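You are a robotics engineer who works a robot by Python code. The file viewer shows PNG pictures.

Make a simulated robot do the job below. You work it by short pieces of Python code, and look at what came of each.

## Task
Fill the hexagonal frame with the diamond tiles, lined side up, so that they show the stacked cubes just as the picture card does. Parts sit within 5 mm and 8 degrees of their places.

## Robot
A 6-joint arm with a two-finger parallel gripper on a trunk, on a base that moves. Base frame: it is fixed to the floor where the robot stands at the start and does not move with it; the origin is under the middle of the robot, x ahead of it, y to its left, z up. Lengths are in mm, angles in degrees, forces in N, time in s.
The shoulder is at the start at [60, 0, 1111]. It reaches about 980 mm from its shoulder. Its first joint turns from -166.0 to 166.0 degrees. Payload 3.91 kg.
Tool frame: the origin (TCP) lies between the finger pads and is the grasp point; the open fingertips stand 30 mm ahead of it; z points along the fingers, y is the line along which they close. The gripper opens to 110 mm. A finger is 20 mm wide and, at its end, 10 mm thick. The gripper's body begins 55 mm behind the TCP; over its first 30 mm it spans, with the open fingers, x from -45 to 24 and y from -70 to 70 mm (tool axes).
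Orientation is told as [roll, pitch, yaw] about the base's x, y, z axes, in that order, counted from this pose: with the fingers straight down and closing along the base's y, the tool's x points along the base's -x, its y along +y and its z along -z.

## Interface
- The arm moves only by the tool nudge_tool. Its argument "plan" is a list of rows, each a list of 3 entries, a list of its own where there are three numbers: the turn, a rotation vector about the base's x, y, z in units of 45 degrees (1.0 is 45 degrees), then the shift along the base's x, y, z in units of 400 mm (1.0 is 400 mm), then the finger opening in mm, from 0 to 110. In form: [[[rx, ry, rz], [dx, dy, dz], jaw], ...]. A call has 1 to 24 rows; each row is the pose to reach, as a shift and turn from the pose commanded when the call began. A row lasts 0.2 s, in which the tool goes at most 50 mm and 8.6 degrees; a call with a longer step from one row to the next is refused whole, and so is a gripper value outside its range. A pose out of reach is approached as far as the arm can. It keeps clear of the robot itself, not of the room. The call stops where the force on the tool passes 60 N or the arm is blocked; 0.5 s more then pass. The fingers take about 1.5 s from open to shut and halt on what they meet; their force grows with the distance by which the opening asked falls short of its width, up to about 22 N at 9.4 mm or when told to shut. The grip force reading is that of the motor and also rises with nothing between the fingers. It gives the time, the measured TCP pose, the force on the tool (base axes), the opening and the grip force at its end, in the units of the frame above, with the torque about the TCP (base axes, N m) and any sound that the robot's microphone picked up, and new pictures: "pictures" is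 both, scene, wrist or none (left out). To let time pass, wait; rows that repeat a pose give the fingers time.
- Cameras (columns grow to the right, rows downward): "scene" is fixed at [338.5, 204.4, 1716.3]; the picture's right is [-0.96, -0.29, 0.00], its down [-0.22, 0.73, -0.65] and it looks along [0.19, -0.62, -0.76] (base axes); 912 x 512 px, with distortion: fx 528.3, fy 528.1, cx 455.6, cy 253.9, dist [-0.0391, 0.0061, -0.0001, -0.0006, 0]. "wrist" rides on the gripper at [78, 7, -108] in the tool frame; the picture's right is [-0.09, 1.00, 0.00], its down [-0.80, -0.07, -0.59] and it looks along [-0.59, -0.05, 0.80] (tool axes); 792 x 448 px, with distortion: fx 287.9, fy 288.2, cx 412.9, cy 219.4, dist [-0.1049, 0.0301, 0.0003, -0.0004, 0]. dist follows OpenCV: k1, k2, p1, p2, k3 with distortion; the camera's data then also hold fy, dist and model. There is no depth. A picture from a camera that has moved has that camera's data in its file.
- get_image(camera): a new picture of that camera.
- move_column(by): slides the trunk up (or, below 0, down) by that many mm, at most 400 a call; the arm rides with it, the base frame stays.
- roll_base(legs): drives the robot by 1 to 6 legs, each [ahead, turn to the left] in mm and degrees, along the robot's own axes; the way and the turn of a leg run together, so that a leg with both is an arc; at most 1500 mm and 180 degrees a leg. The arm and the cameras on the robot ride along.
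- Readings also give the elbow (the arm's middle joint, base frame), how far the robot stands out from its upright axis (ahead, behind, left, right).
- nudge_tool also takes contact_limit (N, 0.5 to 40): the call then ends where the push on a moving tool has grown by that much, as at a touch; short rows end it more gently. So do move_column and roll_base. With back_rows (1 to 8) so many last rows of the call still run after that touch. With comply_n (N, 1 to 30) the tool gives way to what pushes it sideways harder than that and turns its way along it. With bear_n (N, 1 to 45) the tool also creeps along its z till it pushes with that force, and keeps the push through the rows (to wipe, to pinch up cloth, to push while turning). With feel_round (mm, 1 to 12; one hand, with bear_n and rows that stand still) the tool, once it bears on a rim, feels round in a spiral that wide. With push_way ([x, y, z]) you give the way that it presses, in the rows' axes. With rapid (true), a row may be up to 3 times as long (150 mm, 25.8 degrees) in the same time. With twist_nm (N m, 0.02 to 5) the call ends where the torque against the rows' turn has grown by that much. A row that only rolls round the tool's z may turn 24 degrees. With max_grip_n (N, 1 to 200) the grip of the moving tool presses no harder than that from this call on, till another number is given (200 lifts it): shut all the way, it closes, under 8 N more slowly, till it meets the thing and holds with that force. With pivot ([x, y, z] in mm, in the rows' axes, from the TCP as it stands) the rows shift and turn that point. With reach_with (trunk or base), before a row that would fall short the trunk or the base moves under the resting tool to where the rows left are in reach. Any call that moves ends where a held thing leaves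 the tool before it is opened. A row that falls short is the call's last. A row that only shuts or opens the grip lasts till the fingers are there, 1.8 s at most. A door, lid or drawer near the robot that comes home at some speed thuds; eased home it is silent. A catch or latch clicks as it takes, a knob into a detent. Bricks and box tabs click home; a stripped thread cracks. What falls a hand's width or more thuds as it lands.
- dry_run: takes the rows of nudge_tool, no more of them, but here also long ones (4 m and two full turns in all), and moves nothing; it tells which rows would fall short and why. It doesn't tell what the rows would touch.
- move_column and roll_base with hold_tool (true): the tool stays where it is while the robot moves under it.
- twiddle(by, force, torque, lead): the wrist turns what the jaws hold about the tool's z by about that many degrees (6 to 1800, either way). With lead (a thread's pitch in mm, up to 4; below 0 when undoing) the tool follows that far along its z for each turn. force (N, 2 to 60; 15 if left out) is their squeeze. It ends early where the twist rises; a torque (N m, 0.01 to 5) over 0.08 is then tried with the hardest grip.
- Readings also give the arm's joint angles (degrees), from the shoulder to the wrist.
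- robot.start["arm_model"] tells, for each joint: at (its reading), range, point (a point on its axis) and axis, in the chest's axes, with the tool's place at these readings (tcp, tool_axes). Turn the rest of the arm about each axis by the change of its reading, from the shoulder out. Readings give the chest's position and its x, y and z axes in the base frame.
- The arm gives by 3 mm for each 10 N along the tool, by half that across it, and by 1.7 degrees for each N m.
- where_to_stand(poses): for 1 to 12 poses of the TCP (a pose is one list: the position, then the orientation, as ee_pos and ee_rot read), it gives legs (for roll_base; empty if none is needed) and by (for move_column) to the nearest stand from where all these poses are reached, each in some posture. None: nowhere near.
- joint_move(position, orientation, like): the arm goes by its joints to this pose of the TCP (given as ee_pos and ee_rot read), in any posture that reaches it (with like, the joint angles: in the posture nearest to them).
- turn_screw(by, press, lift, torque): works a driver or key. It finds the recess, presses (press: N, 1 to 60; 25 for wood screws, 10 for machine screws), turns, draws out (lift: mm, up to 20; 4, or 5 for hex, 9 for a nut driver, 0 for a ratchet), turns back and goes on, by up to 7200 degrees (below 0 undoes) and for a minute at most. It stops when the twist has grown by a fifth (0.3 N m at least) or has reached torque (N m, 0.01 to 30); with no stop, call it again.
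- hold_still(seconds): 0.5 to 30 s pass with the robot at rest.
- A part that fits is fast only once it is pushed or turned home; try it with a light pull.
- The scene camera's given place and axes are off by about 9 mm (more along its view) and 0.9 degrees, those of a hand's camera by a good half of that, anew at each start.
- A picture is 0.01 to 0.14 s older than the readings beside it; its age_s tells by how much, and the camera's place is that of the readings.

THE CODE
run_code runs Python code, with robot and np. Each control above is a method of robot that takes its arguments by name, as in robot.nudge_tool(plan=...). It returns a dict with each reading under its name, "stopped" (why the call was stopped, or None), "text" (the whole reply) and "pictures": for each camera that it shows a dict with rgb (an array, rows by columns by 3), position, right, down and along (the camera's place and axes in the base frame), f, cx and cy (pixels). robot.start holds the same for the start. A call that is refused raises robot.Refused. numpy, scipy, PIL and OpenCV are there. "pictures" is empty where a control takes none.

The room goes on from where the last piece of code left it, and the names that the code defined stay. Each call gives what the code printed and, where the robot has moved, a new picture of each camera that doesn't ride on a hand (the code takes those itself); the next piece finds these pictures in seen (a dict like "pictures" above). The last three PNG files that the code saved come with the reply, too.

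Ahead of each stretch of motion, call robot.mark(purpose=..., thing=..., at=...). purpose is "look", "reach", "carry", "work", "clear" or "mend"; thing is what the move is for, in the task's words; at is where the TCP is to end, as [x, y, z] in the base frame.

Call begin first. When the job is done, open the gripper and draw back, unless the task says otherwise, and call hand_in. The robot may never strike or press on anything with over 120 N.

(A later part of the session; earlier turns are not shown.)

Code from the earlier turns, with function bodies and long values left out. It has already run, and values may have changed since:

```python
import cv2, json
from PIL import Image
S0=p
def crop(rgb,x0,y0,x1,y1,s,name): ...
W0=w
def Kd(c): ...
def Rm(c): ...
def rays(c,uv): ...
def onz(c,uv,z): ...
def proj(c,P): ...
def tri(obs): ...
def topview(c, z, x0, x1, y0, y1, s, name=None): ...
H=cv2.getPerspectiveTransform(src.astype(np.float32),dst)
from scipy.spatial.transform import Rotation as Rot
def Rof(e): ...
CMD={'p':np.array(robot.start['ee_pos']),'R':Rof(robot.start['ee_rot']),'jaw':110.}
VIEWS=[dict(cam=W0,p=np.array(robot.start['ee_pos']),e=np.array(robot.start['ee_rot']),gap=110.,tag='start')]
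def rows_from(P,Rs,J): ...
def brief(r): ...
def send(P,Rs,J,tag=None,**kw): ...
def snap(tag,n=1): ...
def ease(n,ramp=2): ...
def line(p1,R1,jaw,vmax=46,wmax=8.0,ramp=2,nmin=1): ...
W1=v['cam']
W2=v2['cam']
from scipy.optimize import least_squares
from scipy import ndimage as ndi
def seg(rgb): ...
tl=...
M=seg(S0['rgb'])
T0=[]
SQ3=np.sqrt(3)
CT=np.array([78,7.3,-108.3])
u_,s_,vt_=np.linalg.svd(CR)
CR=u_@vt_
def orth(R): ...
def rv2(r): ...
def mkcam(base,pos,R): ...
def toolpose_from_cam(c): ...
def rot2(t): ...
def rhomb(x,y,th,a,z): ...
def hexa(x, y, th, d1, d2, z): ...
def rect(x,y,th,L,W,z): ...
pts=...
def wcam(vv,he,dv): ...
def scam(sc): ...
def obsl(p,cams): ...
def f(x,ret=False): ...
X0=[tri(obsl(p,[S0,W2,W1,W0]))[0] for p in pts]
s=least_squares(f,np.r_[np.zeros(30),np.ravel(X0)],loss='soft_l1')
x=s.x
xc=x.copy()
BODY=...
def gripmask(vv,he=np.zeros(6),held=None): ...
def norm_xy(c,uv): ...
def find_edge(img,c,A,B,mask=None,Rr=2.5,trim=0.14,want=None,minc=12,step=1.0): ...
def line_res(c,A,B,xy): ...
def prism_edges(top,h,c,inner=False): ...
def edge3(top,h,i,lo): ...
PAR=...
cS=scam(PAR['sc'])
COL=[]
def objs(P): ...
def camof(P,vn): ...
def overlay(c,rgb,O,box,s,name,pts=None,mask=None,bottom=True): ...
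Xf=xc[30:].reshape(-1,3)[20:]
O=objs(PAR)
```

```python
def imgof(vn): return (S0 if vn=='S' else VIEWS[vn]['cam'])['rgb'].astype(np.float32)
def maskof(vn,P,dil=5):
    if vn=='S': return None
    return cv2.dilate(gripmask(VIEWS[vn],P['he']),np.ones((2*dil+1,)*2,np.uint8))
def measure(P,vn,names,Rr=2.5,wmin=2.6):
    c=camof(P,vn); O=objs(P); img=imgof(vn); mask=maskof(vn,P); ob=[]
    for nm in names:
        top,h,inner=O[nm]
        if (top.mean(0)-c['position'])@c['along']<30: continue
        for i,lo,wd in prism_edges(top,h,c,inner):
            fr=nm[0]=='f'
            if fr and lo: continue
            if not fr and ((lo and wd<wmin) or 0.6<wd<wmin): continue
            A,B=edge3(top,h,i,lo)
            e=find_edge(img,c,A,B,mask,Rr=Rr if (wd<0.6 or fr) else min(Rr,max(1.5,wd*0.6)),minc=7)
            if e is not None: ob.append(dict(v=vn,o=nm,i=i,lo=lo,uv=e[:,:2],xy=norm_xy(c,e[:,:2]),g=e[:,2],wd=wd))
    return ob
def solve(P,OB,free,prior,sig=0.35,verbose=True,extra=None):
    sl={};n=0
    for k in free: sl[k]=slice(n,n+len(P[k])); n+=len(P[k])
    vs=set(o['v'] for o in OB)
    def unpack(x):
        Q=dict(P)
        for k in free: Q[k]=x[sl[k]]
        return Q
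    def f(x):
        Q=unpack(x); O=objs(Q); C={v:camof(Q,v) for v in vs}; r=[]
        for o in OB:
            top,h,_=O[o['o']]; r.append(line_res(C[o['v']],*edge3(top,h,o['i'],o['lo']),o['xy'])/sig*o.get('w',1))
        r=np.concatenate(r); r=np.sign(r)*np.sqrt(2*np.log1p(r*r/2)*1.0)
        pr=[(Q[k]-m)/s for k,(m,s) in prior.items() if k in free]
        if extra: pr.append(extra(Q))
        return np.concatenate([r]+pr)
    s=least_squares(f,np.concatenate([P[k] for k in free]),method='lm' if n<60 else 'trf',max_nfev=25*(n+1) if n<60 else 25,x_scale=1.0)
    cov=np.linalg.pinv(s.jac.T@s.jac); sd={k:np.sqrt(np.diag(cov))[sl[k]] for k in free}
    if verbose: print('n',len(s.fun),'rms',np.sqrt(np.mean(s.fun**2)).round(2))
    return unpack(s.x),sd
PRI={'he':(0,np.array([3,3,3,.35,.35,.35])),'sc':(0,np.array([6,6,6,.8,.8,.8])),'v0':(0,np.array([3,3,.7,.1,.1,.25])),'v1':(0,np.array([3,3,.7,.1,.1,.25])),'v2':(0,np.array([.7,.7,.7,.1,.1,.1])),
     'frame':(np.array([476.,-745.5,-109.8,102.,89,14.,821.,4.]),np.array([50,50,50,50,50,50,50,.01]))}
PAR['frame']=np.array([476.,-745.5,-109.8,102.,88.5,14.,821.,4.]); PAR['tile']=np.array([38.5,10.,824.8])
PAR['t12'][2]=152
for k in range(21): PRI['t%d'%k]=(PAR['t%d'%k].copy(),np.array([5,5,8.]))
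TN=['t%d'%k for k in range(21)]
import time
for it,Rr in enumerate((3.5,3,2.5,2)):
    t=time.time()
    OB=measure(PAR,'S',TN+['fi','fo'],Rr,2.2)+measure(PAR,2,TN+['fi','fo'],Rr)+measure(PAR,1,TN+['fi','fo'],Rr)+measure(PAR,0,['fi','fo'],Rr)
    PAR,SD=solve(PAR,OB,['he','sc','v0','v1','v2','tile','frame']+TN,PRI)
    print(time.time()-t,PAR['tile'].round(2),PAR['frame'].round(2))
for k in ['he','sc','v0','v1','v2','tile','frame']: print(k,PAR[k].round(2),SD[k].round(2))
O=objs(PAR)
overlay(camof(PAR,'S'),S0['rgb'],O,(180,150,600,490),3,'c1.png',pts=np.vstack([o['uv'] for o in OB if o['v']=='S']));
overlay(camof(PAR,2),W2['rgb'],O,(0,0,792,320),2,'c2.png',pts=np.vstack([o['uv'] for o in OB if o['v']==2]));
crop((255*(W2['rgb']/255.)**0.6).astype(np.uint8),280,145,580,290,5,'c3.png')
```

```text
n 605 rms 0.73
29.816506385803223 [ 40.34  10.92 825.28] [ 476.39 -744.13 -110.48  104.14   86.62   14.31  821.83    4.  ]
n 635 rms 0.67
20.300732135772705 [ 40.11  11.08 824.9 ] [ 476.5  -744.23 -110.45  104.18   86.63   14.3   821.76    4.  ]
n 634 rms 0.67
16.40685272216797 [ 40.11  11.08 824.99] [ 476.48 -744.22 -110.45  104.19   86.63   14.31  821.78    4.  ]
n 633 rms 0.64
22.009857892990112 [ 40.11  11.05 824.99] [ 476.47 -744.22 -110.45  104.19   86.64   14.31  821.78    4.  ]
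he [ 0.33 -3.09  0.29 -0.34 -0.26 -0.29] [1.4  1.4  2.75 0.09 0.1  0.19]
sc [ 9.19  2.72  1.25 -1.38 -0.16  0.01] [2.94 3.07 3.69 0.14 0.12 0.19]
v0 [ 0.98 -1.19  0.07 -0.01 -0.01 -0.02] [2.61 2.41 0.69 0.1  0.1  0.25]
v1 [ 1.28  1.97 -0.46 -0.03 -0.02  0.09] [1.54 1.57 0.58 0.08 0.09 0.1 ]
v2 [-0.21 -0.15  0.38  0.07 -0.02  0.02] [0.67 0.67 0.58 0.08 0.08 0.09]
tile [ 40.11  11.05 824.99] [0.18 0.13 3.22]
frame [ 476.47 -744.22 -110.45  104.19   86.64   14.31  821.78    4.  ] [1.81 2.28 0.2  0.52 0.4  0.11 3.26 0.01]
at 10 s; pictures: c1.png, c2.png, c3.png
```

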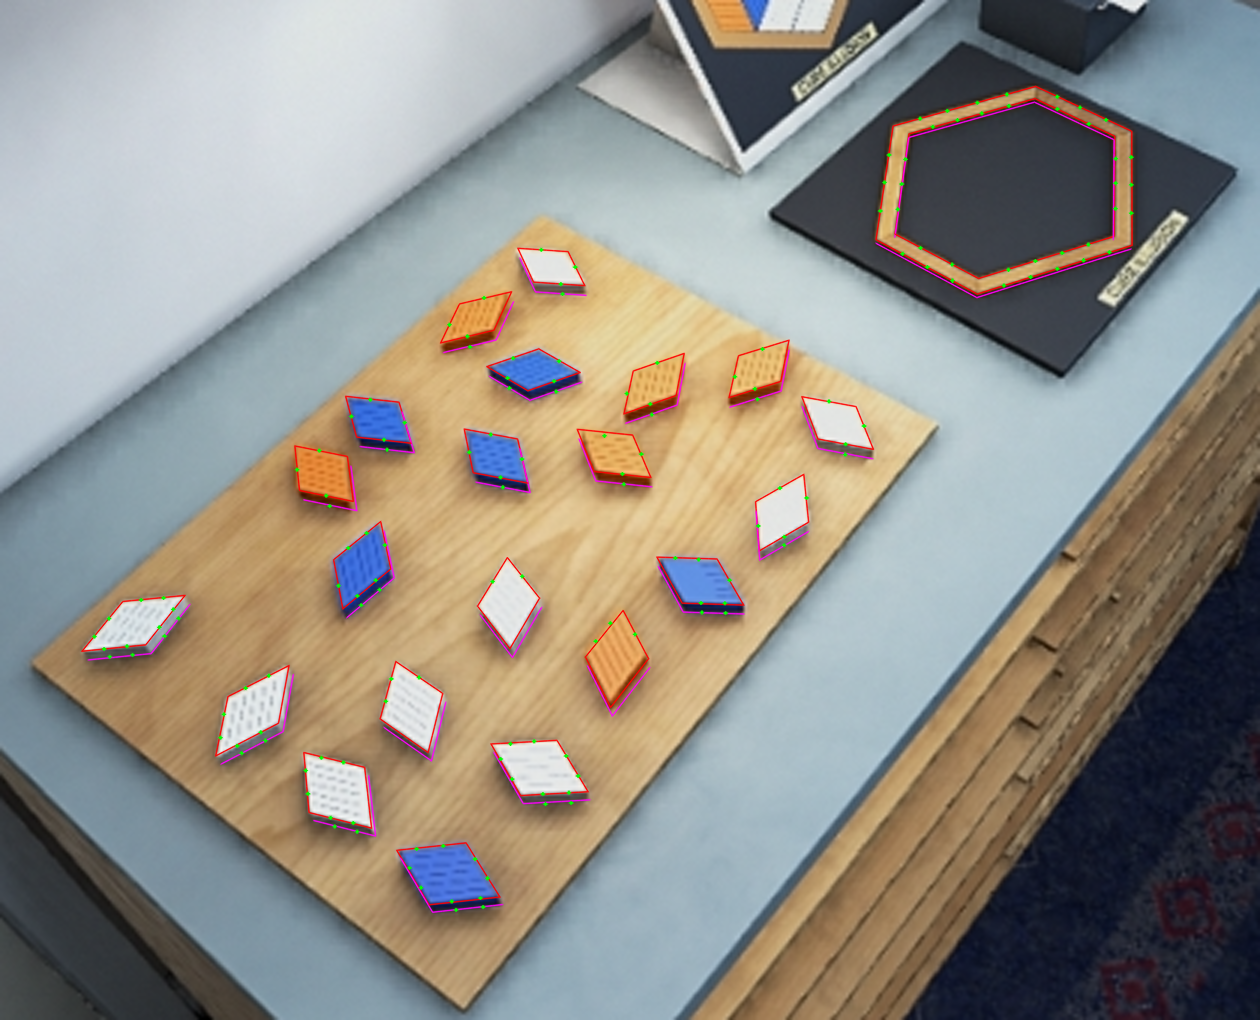

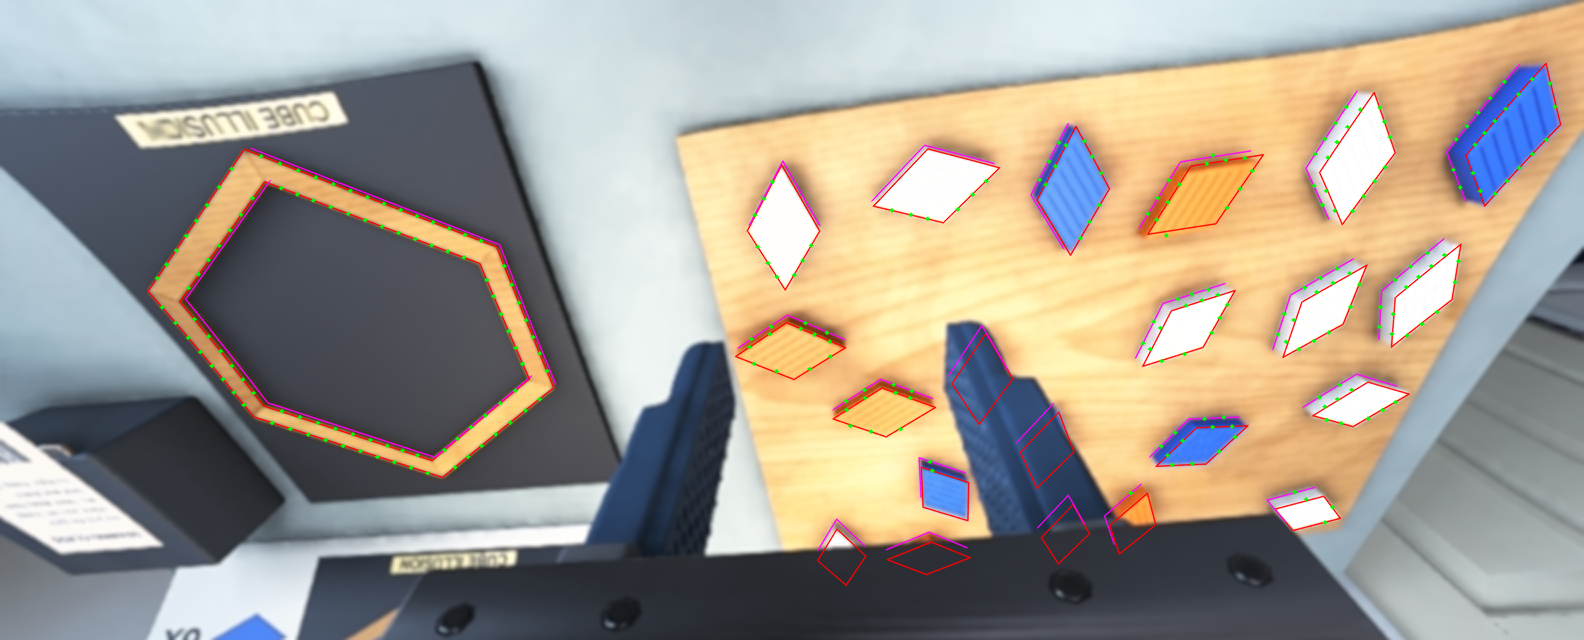

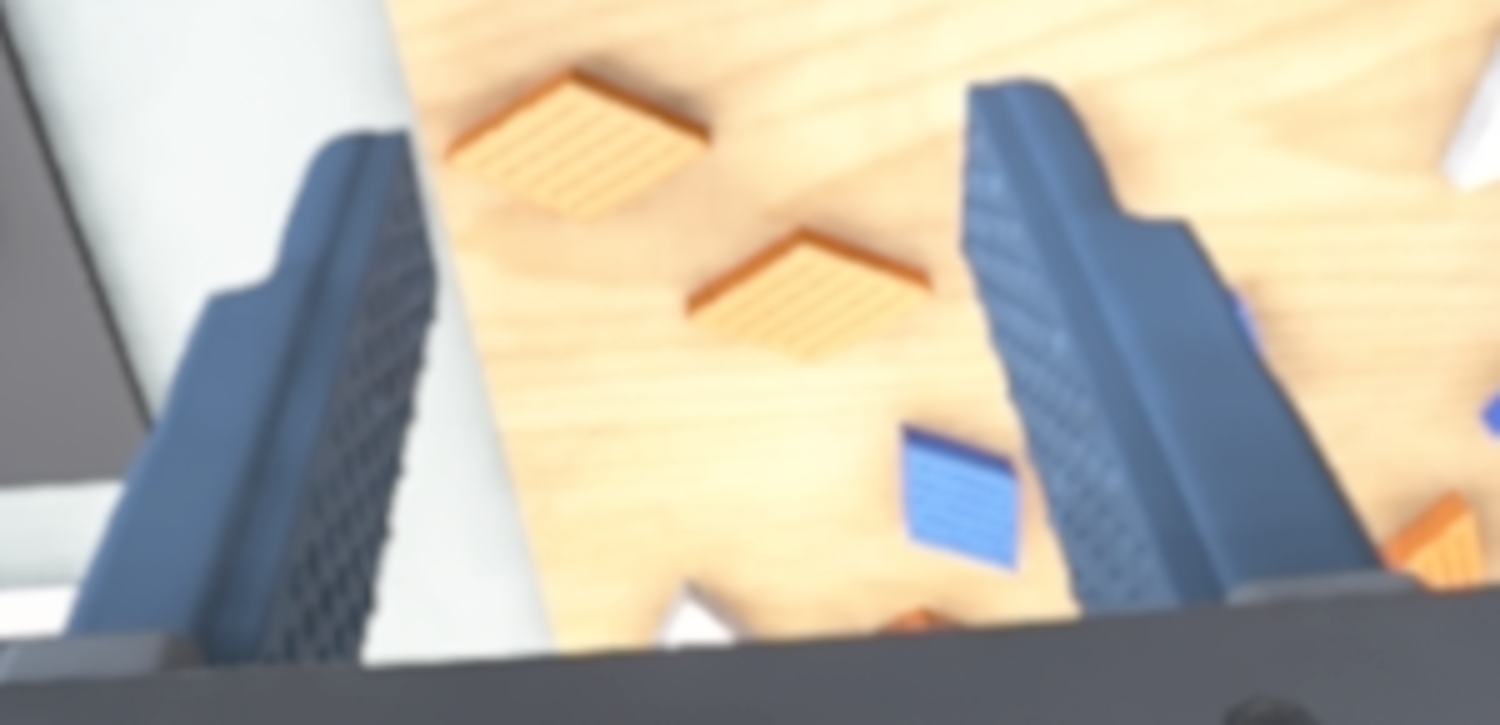

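```python
cS=camof(PAR,'S'); c2=camof(PAR,2); c0=camof(PAR,0)
fx=PAR['frame']; U=np.r_[rot2(fx[2])[:,0],0]; V=np.r_[rot2(fx[2])[:,1],0]; FC=np.array([fx[0],fx[1],0])
def loc(X): X=np.array(X)-FC; return np.round([X@U,X@V,X[2]],1)
s4=lambda p:(np.array(p)+.5)/4-.5+[360,20]; w18=lambda p:(np.array(p)+.5)/1.8-.5
for nm,a,b in [('box top near',(725,530),(77,408)),('box top far',(592,478),(197,506)),('box bot near',(720,616),(177,358)),('box bot far',(587,557),(256,451)),('label',(797,537),(0,380)),('card black corner',(517,517),(287,502))]:
    X,e=tri([(cS,s4(a)),(c2,w18(b))]); print(nm,loc(X),e)
print('card bottom left',loc(onz(cS,[s4((270,752))],811)[0]))
X,e=tri([(cS,s4((487,315))),(c2,w18((199,645)))]); print('card orange',loc(X),e)
X,e=tri([(cS,s4((454,232))),(c2,w18((170,724)))]); print('card white',loc(X),e)
for z in (815,817,819):
    print(z,[loc(p).tolist() for p in onz(c2,[w18((427,55)),w18((279,451))],z)],[loc(p).tolist() for p in onz(cS,[s4((928,744)),s4((697,1015)),s4((306,802)),s4((563,575))],z)])
print(onz(cS,[(361,222),(492,292),(335,485.5),(191,371)],814).round(1))
crop((255*(W0['rgb']/255.)**0.6).astype(np.uint8),270,140,600,260,4.5,'c1.png')
```

```text
box top near [164.7  33.1 883.5] [array([0.8, 0.8]), array([0.8, 2.2])]
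box top far [166.1 138.1 879. ] [array([0.1, 0. ]), array([0.2, 0.1])]
box bot near [193.9  43.9 790.8] [array([-0. , -0.1]), array([-0. , -0.1])]
box bot far [176.7 143.1 804.5] [array([-0.1, -0. ]), array([-0.1, -0.1])]
label [207.7   7.2 869.6] [array([-0.9, -1. ]), array([-0.8, -2.7])]
card black corner [158.3 191.1 827.4] [array([-0.1,  0. ]), array([-0.3, -0.1])]
card bottom left [-115.5  187.4  811. ]
card orange [212.  259.  933.9] [array([ 0.1, -0. ]), array([0.2, 0. ])]
card white [212.3 288.9 985.5] [array([ 0., -0.]), array([0.1, 0. ])]
815 [[-140.9, -139.5, 815.0], [138.2, 136.9, 815.0]] [[138.9, -138.3, 815.0], [-139.4, -139.2, 815.0], [-139.8, 139.0, 815.0], [138.6, 138.1, 815.0]]
817 [[-141.9, -139.5, 817.0], [135.4, 135.3, 817.0]] [[136.7, -139.0, 817.0], [-141.0, -139.9, 817.0], [-141.4, 137.7, 817.0], [136.4, 136.8, 817.0]]
819 [[-142.9, -139.5, 819.0], [132.7, 133.6, 819.0]] [[134.5, -139.7, 819.0], [-142.5, -140.6, 819.0], [-143.0, 136.4, 819.0], [134.2, 135.5, 819.0]]
[[ 828.5 -603.2  814. ]
 [ 471.3 -487.7  814. ]
 [ 620.4  -17.7  814. ]
 [ 978.8 -130.4  814. ]]
at 10 s; pictures: c1.png
```

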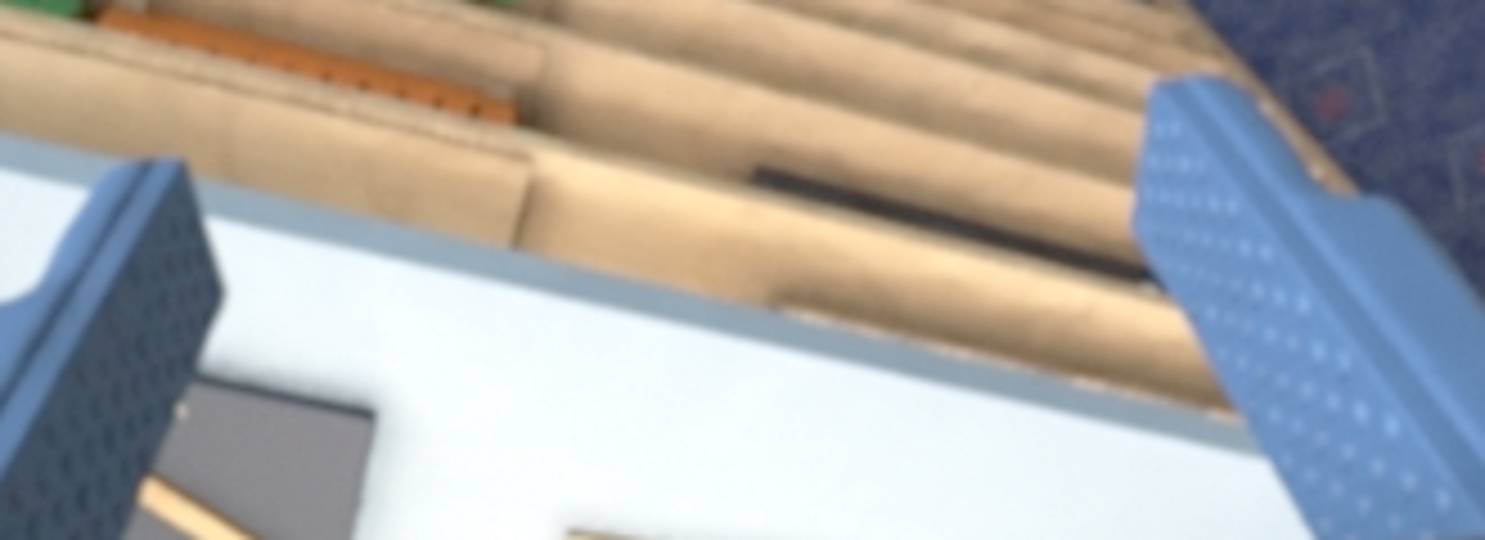

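```python
from scipy.optimize import least_squares
PAR['tray']=np.array([724.8,-309.8,-107.7,493,375.5,814.]); PAR['board']=np.array([0.,0.,279.,277.]); PAR['fing']=np.array([10.,0.,30.])
PAR['bias']=np.zeros(5)   # px outward bias of edges: w,o,b,frame,other
PAR['frame'][7]=6
def objs(P,names=None):
    O={}; a,h,z=P['tile']; x,y,th,d1,d2,rw,zf,hf=P['frame']
    for nm in (names or TN+['fi','fo','tray','board']):
        if nm=='fi': O[nm]=(hexa(x,y,th,d1,d2,zf),hf,True)
        elif nm=='fo': O[nm]=(hexa(x,y,th,d1+rw,d2+rw,zf),hf,False)
        elif nm=='tray': O[nm]=(rect(*P['tray'][:5],z-h),3.,False)
        elif nm=='board':
            b=P['board']; cxy=np.array([x,y])+rot2(th)@b[:2]; O[nm]=(rect(*cxy,th,b[2],b[3],zf-hf),5.,False)
        elif nm[0]=='t': O[nm]=(rhomb(*P[nm],a,z),h,False)
        elif nm[0]=='p':  # placed tile, in the frame's axes
            q=P[nm]; cxy=np.array([x,y])+rot2(th)@q[:2]; O[nm]=(rhomb(*cxy,th+q[2],a,zf-hf+h),h,False)
    return O
def toolof(P,vn):
    p,Rt=VIEWS[vn]['tp']; dv=P['v%d'%vn]; return p+dv[:3],rv2(dv[3:])@Rt
def fing_edges(P,vn):
    w,dy,z=P['fing']; g=VIEWS[vn].get('gapx',VIEWS[vn]['gap'])/2+dy; E=[]
    for s in (1,-1):
        E+=[([w-1,s*g,z],[-w+1,s*g,z]),([w,s*(g-1),z],[w,s*(g+6),z]),([-w,s*g,z],[-w,s*g,-15])]
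    p,Rt=toolof(P,vn); return np.array(E,float)@Rt.T+p
def meas_fing(P,vn,Rr=3):
    c=camof(P,vn); img=imgof(vn); ob=[]
    for i,(A,B) in enumerate(fing_edges(P,vn)):
        e=find_edge(img,c,A,B,None,Rr=Rr,minc=20)
        if e is not None: ob.append(dict(v=vn,o='F',i=i,lo=0,uv=e[:,:2],xy=norm_xy(c,e[:,:2]),g=e[:,2],wd=0,w=0.7))
    return ob
def bias_idx(nm):
    if nm[0] in 'tph' and nm[1:].isdigit(): return 'wob'.index(COL[int(nm[1:])])
    return 3 if nm in('fi','fo') else 4
def measure(P,vn,names,Rr=2.5,wmin=2.6,mask=None):
    c=camof(P,vn); O=objs(P,names); img=imgof(vn); ob=[]
    if mask is None: mask=maskof(vn,P)
    for nm in names:
        top,h,inner=O[nm]; fr=nm in('fi','fo','tray','board')
        if not fr and (top.mean(0)-c['position'])@c['along']<30: continue
        for i,lo,wd in prism_edges(top,h,c,inner):
            if fr and lo: continue
            if nm in('tray','board') and wd>0.3: continue
            if not fr and ((lo and wd<wmin) or 0.6<wd<wmin): continue
            A,B=edge3(top,h,i,lo)
            e=find_edge(img,c,A,B,mask,Rr=Rr if (wd<0.6 or fr) else min(Rr,max(1.5,wd*0.6)),minc=7)
            if e is not None: ob.append(dict(v=vn,o=nm,i=i,lo=lo,uv=e[:,:2],xy=norm_xy(c,e[:,:2]),g=e[:,2],wd=wd,w=0.5 if (nm in('tray','board') or lo) else 1))
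    return ob
def residuals(Q,OB,pre=None):
    if pre is None:
        pre=dict(vs=sorted(set(o['v'] for o in OB),key=str),names=sorted(set(o['o'] for o in OB)-{'F'}),idx=np.concatenate([[k]*len(o['xy']) for k,o in enumerate(OB)]),xy=np.vstack([o['xy'] for o in OB]),
                 w=np.array([o.get('w',1) for o in OB]),bi=np.array([bias_idx(o['o']) for o in OB]),bs=np.array([0 if (o['lo'] or o['o']=='F' or o['v']=='S') else (-1 if o['o']=='fi' else 1) for o in OB]))
        pre['vi']=np.array([pre['vs'].index(o['v']) for o in OB]); pre['fv']=set(o['v'] for o in OB if o['o']=='F')
    O=objs(Q,pre['names']) if pre['names'] else {}; C=[camof(Q,v) for v in pre['vs']]; FE={v:fing_edges(Q,v) for v in pre['fv']}
    AB=np.empty((len(OB),2,3))
    for k,o in enumerate(OB):
        if o['o']=='F': AB[k]=FE[o['v']][o['i']]
        else:
            top,h,_=O[o['o']]; i=o['i']; AB[k,0]=top[i]; AB[k,1]=top[(i+1)%len(top)]
            if o['lo']: AB[k,:,2]-=h
    pos=np.array([c['position'] for c in C])[pre['vi']]; R=np.array([Rm(c) for c in C])[pre['vi']]; ff=np.array([c['f'] for c in C])[pre['vi']]
    l=np.einsum('kij,kj->ki',R,np.cross(AB[:,0]-pos,AB[:,1]-pos)); l/=np.hypot(l[:,0],l[:,1])[:,None]; l*=ff[:,None]
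    j=pre['idx']; r=(pre['xy']*l[j,:2]).sum(1)+l[j,2]   # >0: outside of a ccw polygon
    r=r-(Q['bias'][pre['bi']]*pre['bs'])[j]
    return r,pre
def solve(P,OB,free,prior,sig=0.3,verbose=True,extra=None,iters=6):
    sl={};n=0
    for k in free: sl[k]=slice(n,n+len(P[k])); n+=len(P[k])
    _,pre=residuals(P,OB); w=pre['w'][pre['idx']]/sig
    def unpack(x):
        Q=dict(P)
        for k in free: Q[k]=x[sl[k]].copy()
        return Q
    def f(x):
        Q=unpack(x); r=residuals(Q,OB,pre)[0]*w
        pr=[(Q[k]-prior[k][0])/prior[k][1] for k in free if k in prior]
        if extra: pr.append(extra(Q))
        return np.concatenate([r]+pr)
    x=np.concatenate([P[k] for k in free]).astype(float); m=len(w)
    for it in range(iters):
        r=f(x)
        if it in(0,2) or n<30: J=np.array([(f(x+1e-3*np.eye(n)[i])-r)/1e-3 for i in range(n)]).T
        dx=np.zeros(n)
        for inner in range(4):
            rr=r+J@dx; W=np.ones(len(r)); W[:m]=1/(1+(rr[:m]/(1.5 if (it or inner>1) else 5))**2)
            Hs=J.T@(J*W[:,None])+1e-6*np.eye(n); dx=-np.linalg.solve(Hs,J.T@(W*r))
        x=x+dx
        if np.abs(dx).max()<2e-3: break
    cov=np.linalg.inv(Hs); sd={k:np.sqrt(np.diag(cov))[sl[k]] for k in free}
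    r=f(x)[:m]/w
    if verbose: print('n',m,'med|r| px',np.median(np.abs(r)).round(3),'out',(np.abs(r)>1).sum())
    return unpack(x),sd
VIEWS[1]['gapx']=VIEWS[2]['gapx']=55.8
PRI['fing']=(np.array([10,0,30.]),np.array([.5,.4,.3])); PRI['bias']=(0,np.full(5,.3)); PRI['frame']=(PAR['frame'].copy(),np.array([50]*7+[3.]))
for it,Rr in enumerate((4,3,2)):
    t=time.time(); AL=TN+['fi','fo','tray','board']
    OB=measure(PAR,'S',AL,min(Rr,2.5),2.2)+measure(PAR,2,AL,min(Rr,2.5))+measure(PAR,1,AL,min(Rr,2.5))+measure(PAR,0,['fi','fo','tray','board'],min(Rr,2.5))+meas_fing(PAR,0,Rr)+meas_fing(PAR,1,Rr)+meas_fing(PAR,2,Rr)
    PAR,SD=solve(PAR,OB,['he','sc','v0','v1','v2','tile','frame','tray','board','fing','bias']+TN,PRI)
    print(time.time()-t)
for k in ['he','sc','v0','v1','v2','tile','frame','tray','board','fing','bias']: print(k,PAR[k].round(2),SD[k].round(2))
r,pre=residuals(PAR,OB)
for k,o in enumerate(OB):
    if o['o']=='F': print(o['v'],o['i'],r[pre['idx']==k].round(2))
O=objs(PAR); c=camof(PAR,2)
im=overlay(c,W2['rgb'],O,(280,145,580,290),5,None,pts=np.vstack([o['uv'] for o in OB if o['v']==2]))
for A,B in fing_edges(PAR,2):
    q=((proj(c,[A,B])-[280,145]+.5)*5-.5).round().astype(int); cv2.line(im,tuple(q[0].tolist()),tuple(q[1].tolist()),(255,255,0),1)
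Image.fromarray(im).save('c1.png')
```

```text
n 781 med|r| px 0.107 out 22
0.9593868255615234
n 797 med|r| px 0.116 out 11
0.8960490226745605
n 794 med|r| px 0.115 out 10
0.9733016490936279
he [-2.47 -3.35  4.33 -0.38 -0.33 -0.4 ] [0.33 0.29 0.64 0.08 0.08 0.11]
sc [ 9.57  0.82 -6.26 -1.45 -0.26  0.11] [2.21 2.31 2.46 0.1  0.09 0.13]
v0 [ 2.39 -0.86  0.1  -0.01 -0.03  0.01] [1.84 1.89 0.69 0.1  0.1  0.22]
v1 [ 0.08  0.82 -0.37 -0.1   0.01  0.09] [1.05 1.07 0.55 0.07 0.08 0.09]
v2 [-0.83  0.14  0.35  0.08 -0.03  0.04] [0.61 0.59 0.55 0.07 0.08 0.09]
tile [ 39.06  12.   821.96] [0.19 0.15 1.25]
frame [ 479.53 -743.4  -110.39  104.03   86.66   13.38  819.15    5.7 ] [0.95 1.44 0.13 0.4  0.31 0.18 1.3  0.92]
tray [ 717.89 -309.68 -107.47  497.29  401.44  814.  ] [4.2659e+02 1.3424e+02 1.3000e-01 1.5400e+00 8.9443e+02 1.0000e+03]
board [ -1.86  -0.49 280.69 278.8 ] [1.15 0.44 1.61 1.25]
fing [ 9.82 -0.93 29.94] [0.13 0.17 0.3 ]
bias [ 0.71  0.13  0.16  0.38 -0.64] [0.06 0.07 0.07 0.07 0.16]
0 1 [-0.15]
0 2 [-0.04]
0 3 [0.19 0.15]
0 4 [-0.13]
0 5 [0.42 0.17 0.26 0.11 0.26 0.11]
1 1 [-0.28]
1 3 [-0.11  0.03]
1 4 [-0.11]
1 5 [-0.04 -0.59 -0.33 -0.16 -0.16]
2 1 [-0.11]
2 2 [0.71]
2 3 [-0.08 -0.03]
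2 4 [-0.24]
2 5 [-0.05 -0.02 -0.13 -0.11 -0.14]
at 10 s; pictures: c1.png
```

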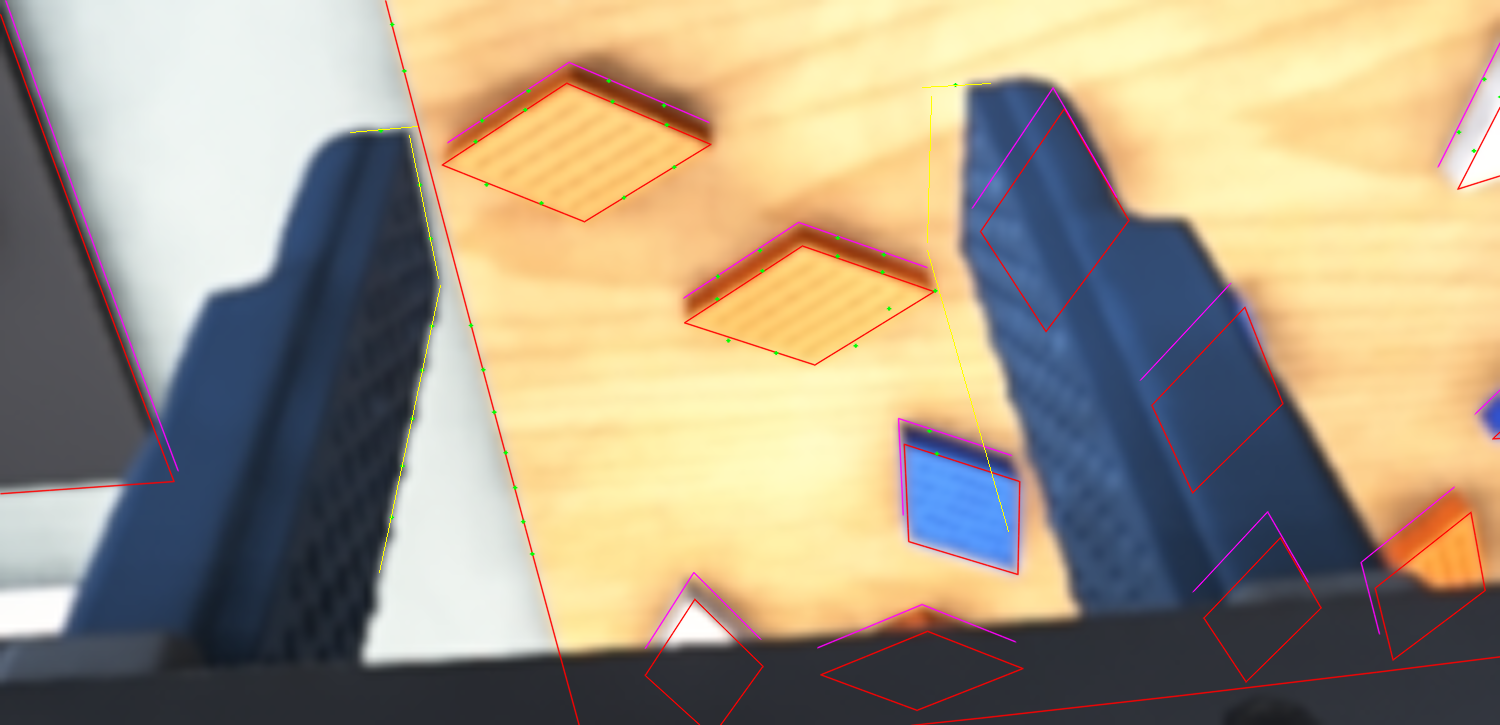

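```python
PAR['fing'][1]=1.0; PAR['he'][1]=-5.2
for k in ('v0','v1','v2'): pass
PRI['fing']=(np.array([10,0,30.]),np.array([.5,1.5,.3]))
FO=meas_fing(PAR,0,4)+meas_fing(PAR,1,4)+meas_fing(PAR,2,4)
OB=[o for o in OB if o['o'] not in('F','tray')]+FO
FREE=['he','sc','v0','v1','v2','tile','frame','board','fing','bias']+TN
PAR,SD=solve(PAR,OB,FREE,PRI)
q=onz(camof(PAR,'S'),[(361,222),(492,292),(335,485.5),(191,371)],PAR['tile'][2]-PAR['tile'][1]); 
PAR['tray']=np.array([*q.mean(0)[:2],-107.6,(np.linalg.norm(q[1]-q[2])+np.linalg.norm(q[0]-q[3]))/2,(np.linalg.norm(q[1]-q[0])+np.linalg.norm(q[2]-q[3]))/2]); PRI['tray']=(PAR['tray'].copy(),np.array([3,3,1,3,3.]))
for it,Rr in enumerate((3,2.5,2)):
    OB=measure(PAR,'S',AL,min(Rr,2.5),2.2)+measure(PAR,2,AL,min(Rr,2.5))+measure(PAR,1,AL,min(Rr,2.5))+measure(PAR,0,['fi','fo','tray','board'],min(Rr,2.5))+meas_fing(PAR,0,Rr)+meas_fing(PAR,1,Rr)+meas_fing(PAR,2,Rr)
    PAR,SD=solve(PAR,OB,FREE+['tray'],PRI)
for k in ['he','sc','v0','v1','v2','tile','frame','tray','board','fing','bias']: print(k,PAR[k].round(2),SD[k].round(2))
r,pre=residuals(PAR,OB)
for k,o in enumerate(OB):
    if o['o']=='F': print(o['v'],o['i'],r[pre['idx']==k].round(2))
O=objs(PAR); c=camof(PAR,2)
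im=overlay(c,W2['rgb'],O,(280,145,580,290),5,None,pts=np.vstack([o['uv'] for o in OB if o['v']==2]))
for A,B in fing_edges(PAR,2):
    q=((proj(c,[A,B])-[280,145]+.5)*5-.5).round().astype(int); cv2.line(im,tuple(q[0].tolist()),tuple(q[1].tolist()),(255,255,0),1)
Image.fromarray(im).save('c1.png')
for k in range(21): print(k,COL[k],PAR['t%d'%k].round(1),SD['t%d'%k].round(1))
```

```text
n 680 med|r| px 0.082 out 10
n 802 med|r| px 0.099 out 16
n 804 med|r| px 0.11 out 7
n 805 med|r| px 0.109 out 7
he [-2.88 -5.13  4.71 -0.43 -0.34 -0.27] [0.27 0.23 0.51 0.07 0.08 0.08]
sc [10.17 -1.19 -7.05 -1.43 -0.26  0.03] [2.1  2.13 2.24 0.1  0.09 0.11]
v0 [ 2.24  0.16  0.05  0.   -0.02  0.05] [1.8  1.87 0.69 0.1  0.1  0.22]
v1 [-0.06  1.14 -0.27 -0.11 -0.01  0.14] [1.   0.98 0.55 0.07 0.08 0.09]
v2 [-0.81  0.86  0.32  0.06 -0.02  0.09] [0.6  0.58 0.55 0.06 0.08 0.09]
tile [ 39.09  11.93 822.06] [0.18 0.15 1.1 ]
frame [ 478.83 -744.09 -110.48  103.88   86.56   13.38  818.92    5.63] [0.91 1.3  0.12 0.36 0.28 0.18 1.17 0.92]
tray [ 729.   -314.68 -107.55  496.37  376.7 ] [1.6  0.77 0.12 1.32 2.72]
board [ -1.89  -0.54 280.11 278.41] [1.14 0.44 1.56 1.17]
fing [ 9.66  0.75 29.94] [0.09 0.11 0.3 ]
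bias [ 0.68  0.16  0.14  0.37 -0.61] [0.06 0.07 0.07 0.07 0.15]
0 0 [ 0.15 -0.08]
0 1 [-0.09]
0 2 [ 0.49 -0.14 -0.33 -0.25  0.06 -0.35]
0 3 [0.14 0.18]
0 4 [0.04]
0 5 [ 0.23 -0.    0.07 -0.04  0.06 -0.06]
1 0 [0.2  0.19]
1 1 [-0.2]
1 2 [-0.03  0.37  0.02  0.02  0.11]
1 3 [-0.01  0.21]
1 4 [-0.08]
1 5 [-0.03 -0.49 -0.32 -0.08 -0.02]
2 0 [-0.01  0.08]
2 1 [-0.01]
2 2 [-0.12 -0.08 -0.1  -0.1  -0.04]
2 3 [0.03 0.15]
2 4 [-0.21]
2 5 [-0.05  0.03 -0.11 -0.04 -0.  ]
0 w [ 797.1 -545.7  160.7] [1.2 1.1 3.2]
1 w [ 541.  -463.7  153.3] [0.6 0.7 0.5]
2 w [ 554.7 -380.    81.3] [0.6 0.6 0.6]
3 w [ 702.9 -260.7  115.8] [0.8 0.7 0.6]
4 w [ 637.4 -160.   170.6] [0.8 0.8 0.4]
5 w [ 729.3 -174.4  132.7] [0.9 0.8 0.6]
6 w [ 746.9 -110.9  153.7] [1.  0.9 0.5]
7 w [ 821.9 -142.1   81.4] [1.  1.  0.9]
8 w [ 927.5 -174.5   54.2] [1.3 1.1 1. ]
9 o [ 829.8 -481.    65.9] [1.3 1.2 3.8]
10 o [ 678.4 -459.8   70.8] [0.7 0.7 0.8]
11 o [ 609.8 -495.5   69.1] [0.7 0.7 0.5]
12 o [ 682.3 -392.7  159.5] [0.9 0.7 1.2]
13 o [ 869.5 -317.6  151.3] [1.3 0.9 2.4]
14 o [ 620.1 -242.7  104.7] [0.7 0.7 0.6]
15 b [ 767.4 -446.2   12.3] [1.1 0.8 1.8]
16 b [ 854.4 -371.1  159.8] [1.2 0.9 1.8]
17 b [ 760.6 -366.3  154.8] [1.  0.8 2. ]
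18 b [ 807.7 -258.1   96.8] [0.9 0.8 0.8]
19 b [ 589.4 -311.8  165.5] [0.6 0.6 0.4]
20 b [661.3 -83.7 173.9] [0.9 0.9 0.3]
at 10 s; pictures: c1.png
```

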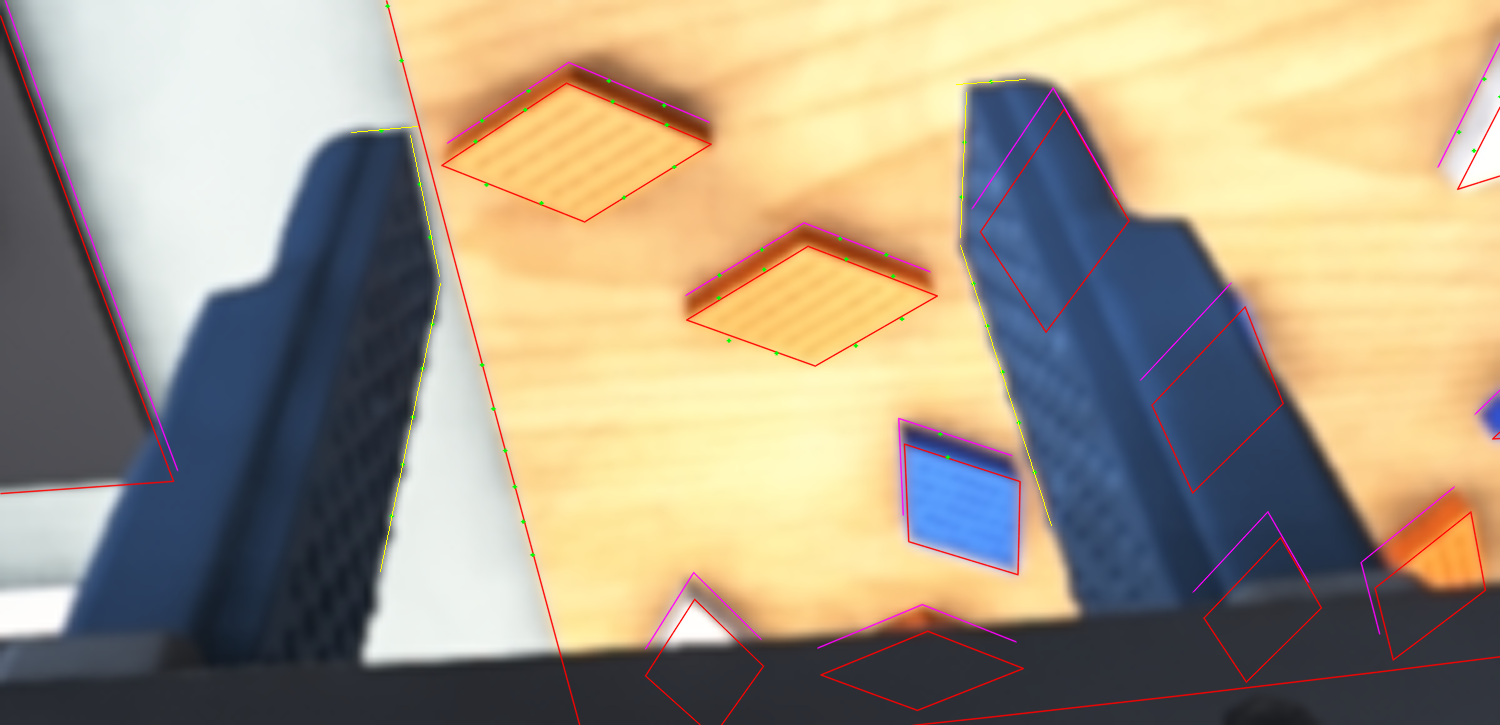

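```python
Wd=20*SQ3
SLOTS=[('w',0,4),('w',1,3),('w',-1,3),('w',-2,2),('o',2.5,1.5),('b',1.5,1.5),('o',.5,1.5),('b',-.5,1.5),('b',-1.5,.5),('o',-2.5,.5),
       ('w',2,0),('w',0,0),('w',1,-1),('b',2.5,-1.5),('b',1.5,-2.5),('o',.5,-2.5),('o',-.5,-1.5),('b',-1.5,-1.5),('o',-2.5,-1.5),('w',-1,-3),('w',0,-4)]
STH={'w':0.,'o':120.,'b':60.}
NOM=[np.array([i*Wd,j*20,STH[c]]) for c,i,j in SLOTS]
# draw the plan over the card
card=cv2.warpPerspective(S0['rgb'],H,(900,950),flags=cv2.INTER_CUBIC); plan=np.full_like(card,50)
for n,((c,i,j),q) in enumerate(zip(SLOTS,NOM)):
    R4=rhomb(*q,39,0)[:,:2]; px=np.round(np.c_[450+R4[:,0]*99/Wd,473-R4[:,1]*60.5/20]).astype(np.int32)
    cv2.fillPoly(plan,[px],{'w':(235,235,235),'o':(235,130,50),'b':(50,100,230)}[c]); cv2.putText(plan,str(n),tuple((px.mean(0)-[12,-8]).astype(int).tolist()),0,.9,(0,0,0),2)
    cv2.polylines(card,[px],True,(0,200,0),1); cv2.putText(card,c,tuple((px.mean(0)-[10,-8]).astype(int).tolist()),0,.9,(0,0,0),2)
Image.fromarray(np.hstack([card,plan])).save('c1.png')
def wrap(a,c=0,m=180): return (a-c+m/2)%m-m/2+c
def f2w(q,P=None):
    fr=(P or PAR)['frame']; return np.r_[fr[:2]+rot2(fr[2])@q[:2],q[2]+fr[2]]
def fingers2d(x,y,psi,gap,th=10.5,w=10):
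    return [np.array([[-w,s*gap/2],[w,s*gap/2],[w,s*(gap/2+th)],[-w,s*(gap/2+th)]])[::s]@rot2(psi).T+[x,y] for s in (1,-1)]
def sep(A,B):
    best=-1e9
    for Pq,Q in((A,B),(B,A)):
        d=np.roll(Pq,-1,0)-Pq; n=np.c_[d[:,1],-d[:,0]]; n/=np.linalg.norm(n,axis=1,keepdims=True)
        best=max(best,((Q[None]-Pq[:,None])*n[:,None]).sum(2).min(1).max())
    return best
FREECL={}
for n,q in enumerate(NOM):
    for g in (30,-30):
        FREECL[n,g]=min([sep(F,rhomb(*NOM[m],39,0)[:,:2]) for F in fingers2d(q[0],q[1],q[2]+g,34,15) for m in range(n)]+[99])
    print(n,SLOTS[n],[round(FREECL[n,g],1) for g in(30,-30)],[round(wrap(f2w(q)[2]+g,-20.5),1) for g in(30,-30)])
import random
def cost(asg,grips,ret=False):
    p=CMD['p'][:2]; psi=-20.9; tot=0; out=[]; left=set(range(21))
    for n,(k,g) in enumerate(zip(asg,grips)):
        t=PAR['t%d'%k]; s=f2w(NOM[n]); pl=wrap(s[2]+g,-20.5); pk=wrap(t[2]+g,(pl+psi)/2); left.discard(k)
        tot+=max(np.linalg.norm(t[:2]-p)/32,abs(pk-psi)/7)+max(np.linalg.norm(t[:2]-s[:2])/32,abs(pk-pl)/7)+0.02*(abs(pk-psi)+abs(pk-pl))
        tot+=max(0,abs(pk+10)-85)*0.3+(4 if (FREECL[n,g]<1.5 and FREECL[n,-g]>=1.5) else 0)+0.0006*(21-n)*np.linalg.norm(t[:2]-s[:2])*0.5
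        p=s[:2]; psi=pl; out.append((k,g,round(pk,1),round(pl,1)))
    return out if ret else tot
random.seed(1)
pool={c:[k for k in range(21) if COL[k]==c] for c in 'wob'}; asg=[pool[c].pop(0) for c,_,_ in SLOTS]; gr=[30]*21; cur=cost(asg,gr)
for it in range(12000):
    a2,g2=list(asg),list(gr); i=random.randrange(21)
    if random.random()<.6:
        j=random.choice([m for m in range(21) if SLOTS[m][0]==SLOTS[i][0]]); a2[i],a2[j]=a2[j],a2[i]
    if random.random()<.6: g2[i]*=-1
    c_=cost(a2,g2)
    if c_<cur-2*(1-it/12000)**2*np.log(random.random()): asg,gr,cur=a2,g2,c_
PLAN=cost(asg,gr,True); print(cur)
for n,(k,g,pk,pl) in enumerate(PLAN):
    t=PAR['t%d'%k]; cl=min([sep(F,rhomb(*PAR['t%d'%m[0]],39,0)[:,:2]) for F in fingers2d(t[0],t[1],pk,48) for m in PLAN[n+1:]]+[99])
    print(n,SLOTS[n],'tile',k,t.round(0),'grip',g,pk,pl,'clear',round(cl,1))
```

```text
0 ('w', 0, 4) [99, 99] [np.float64(-80.5), np.float64(39.5)]
1 ('w', 1, 3) [np.float64(-14.2), np.float64(0.7)] [np.float64(-80.5), np.float64(39.5)]
2 ('w', -1, 3) [np.float64(0.7), np.float64(-14.2)] [np.float64(-80.5), np.float64(39.5)]
3 ('w', -2, 2) [np.float64(0.7), np.float64(-14.2)] [np.float64(-80.5), np.float64(39.5)]
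4 ('o', 2.5, 1.5) [np.float64(20.7), np.float64(10.4)] [np.float64(39.5), np.float64(-20.5)]
5 ('b', 1.5, 1.5) [np.float64(-14.2), np.float64(-14.2)] [np.float64(-20.5), np.float64(-80.5)]
6 ('o', 0.5, 1.5) [np.float64(-14.2), np.float64(-14.2)] [np.float64(39.5), np.float64(-20.5)]
7 ('b', -0.5, 1.5) [np.float64(-14.2), np.float64(-14.2)] [np.float64(-20.5), np.float64(-80.5)]
8 ('b', -1.5, 0.5) [np.float64(-14.2), np.float64(-14.2)] [np.float64(-20.5), np.float64(-80.5)]
9 ('o', -2.5, 0.5) [np.float64(-14.2), np.float64(-14.2)] [np.float64(39.5), np.float64(-20.5)]
10 ('w', 2, 0) [np.float64(-14.2), np.float64(-14.2)] [np.float64(-80.5), np.float64(39.5)]
11 ('w', 0, 0) [np.float64(-14.2), np.float64(-14.2)] [np.float64(-80.5), np.float64(39.5)]
12 ('w', 1, -1) [np.float64(-14.2), np.float64(-14.2)] [np.float64(-80.5), np.float64(39.5)]
13 ('b', 2.5, -1.5) [np.float64(-6.9), np.float64(-14.2)] [np.float64(-20.5), np.float64(-80.5)]
14 ('b', 1.5, -2.5) [np.float64(-14.2), np.float64(-14.2)] [np.float64(-20.5), np.float64(-80.5)]
15 ('o', 0.5, -2.5) [np.float64(-14.2), np.float64(-14.2)] [np.float64(39.5), np.float64(-20.5)]
16 ('o', -0.5, -1.5) [np.float64(-14.2), np.float64(-14.2)] [np.float64(39.5), np.float64(-20.5)]
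17 ('b', -1.5, -1.5) [np.float64(-14.2), np.float64(-14.2)] [np.float64(-20.5), np.float64(-80.5)]
18 ('o', -2.5, -1.5) [np.float64(-14.2), np.float64(-14.2)] [np.float64(39.5), np.float64(-20.5)]
19 ('w', -1, -3) [np.float64(-14.2), np.float64(-14.2)] [np.float64(-80.5), np.float64(39.5)]
20 ('w', 0, -4) [np.float64(-14.2), np.float64(-14.2)] [np.float64(-80.5), np.float64(39.5)]
714.3298906314138
0 ('w', 0, 4) tile 3 [ 703. -261.  116.] grip 30 -34.2 -80.5 clear 37.4
1 ('w', 1, 3) tile 0 [ 797. -546.  161.] grip -30 -49.3 39.5 clear 3.5
2 ('w', -1, 3) tile 8 [ 927. -174.   54.] grip -30 24.2 39.5 clear 57.9
3 ('w', -2, 2) tile 7 [ 822. -142.   81.] grip -30 51.4 39.5 clear 10.6
4 ('o', 2.5, 1.5) tile 10 [ 678. -460.   71.] grip -30 40.8 -20.5 clear 19.7
5 ('b', 1.5, 1.5) tile 16 [ 854. -371.  160.] grip 30 9.8 -20.5 clear 1.9
6 ('o', 0.5, 1.5) tile 9 [ 830. -481.   66.] grip -30 35.9 -20.5 clear 15.5
7 ('b', -0.5, 1.5) tile 15 [ 767. -446.   12.] grip -30 -17.7 -80.5 clear 27.6
8 ('b', -1.5, 0.5) tile 17 [ 761. -366.  155.] grip -30 -55.2 -80.5 clear 25.7
9 ('o', -2.5, 0.5) tile 13 [ 870. -318.  151.] grip -30 -58.7 -20.5 clear 42.2
10 ('w', 2, 0) tile 1 [ 541. -464.  153.] grip 30 3.3 -80.5 clear 15.3
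11 ('w', 0, 0) tile 6 [ 747. -111.  154.] grip -30 -56.3 39.5 clear 15.9
12 ('w', 1, -1) tile 2 [ 555. -380.   81.] grip -30 51.3 39.5 clear 48.6
13 ('b', 2.5, -1.5) tile 19 [ 589. -312.  165.] grip 30 15.5 -20.5 clear 28.0
14 ('b', 1.5, -2.5) tile 18 [ 808. -258.   97.] grip 30 -53.2 -20.5 clear 70.4
15 ('o', 0.5, -2.5) tile 14 [ 620. -243.  105.] grip 30 -45.3 39.5 clear 31.3
16 ('o', -0.5, -1.5) tile 11 [ 610. -496.   69.] grip -30 39.1 -20.5 clear 94.2
17 ('b', -1.5, -1.5) tile 20 [661. -84. 174.] grip -30 -36.1 -80.5 clear 23.8
18 ('o', -2.5, -1.5) tile 12 [ 682. -393.  159.] grip -30 -50.5 -20.5 clear 99
19 ('w', -1, -3) tile 5 [ 729. -174.  133.] grip 30 -17.3 -80.5 clear 48.6
20 ('w', 0, -4) tile 4 [ 637. -160.  171.] grip -30 -39.4 39.5 clear 99
at 10 s; pictures: c1.png
```

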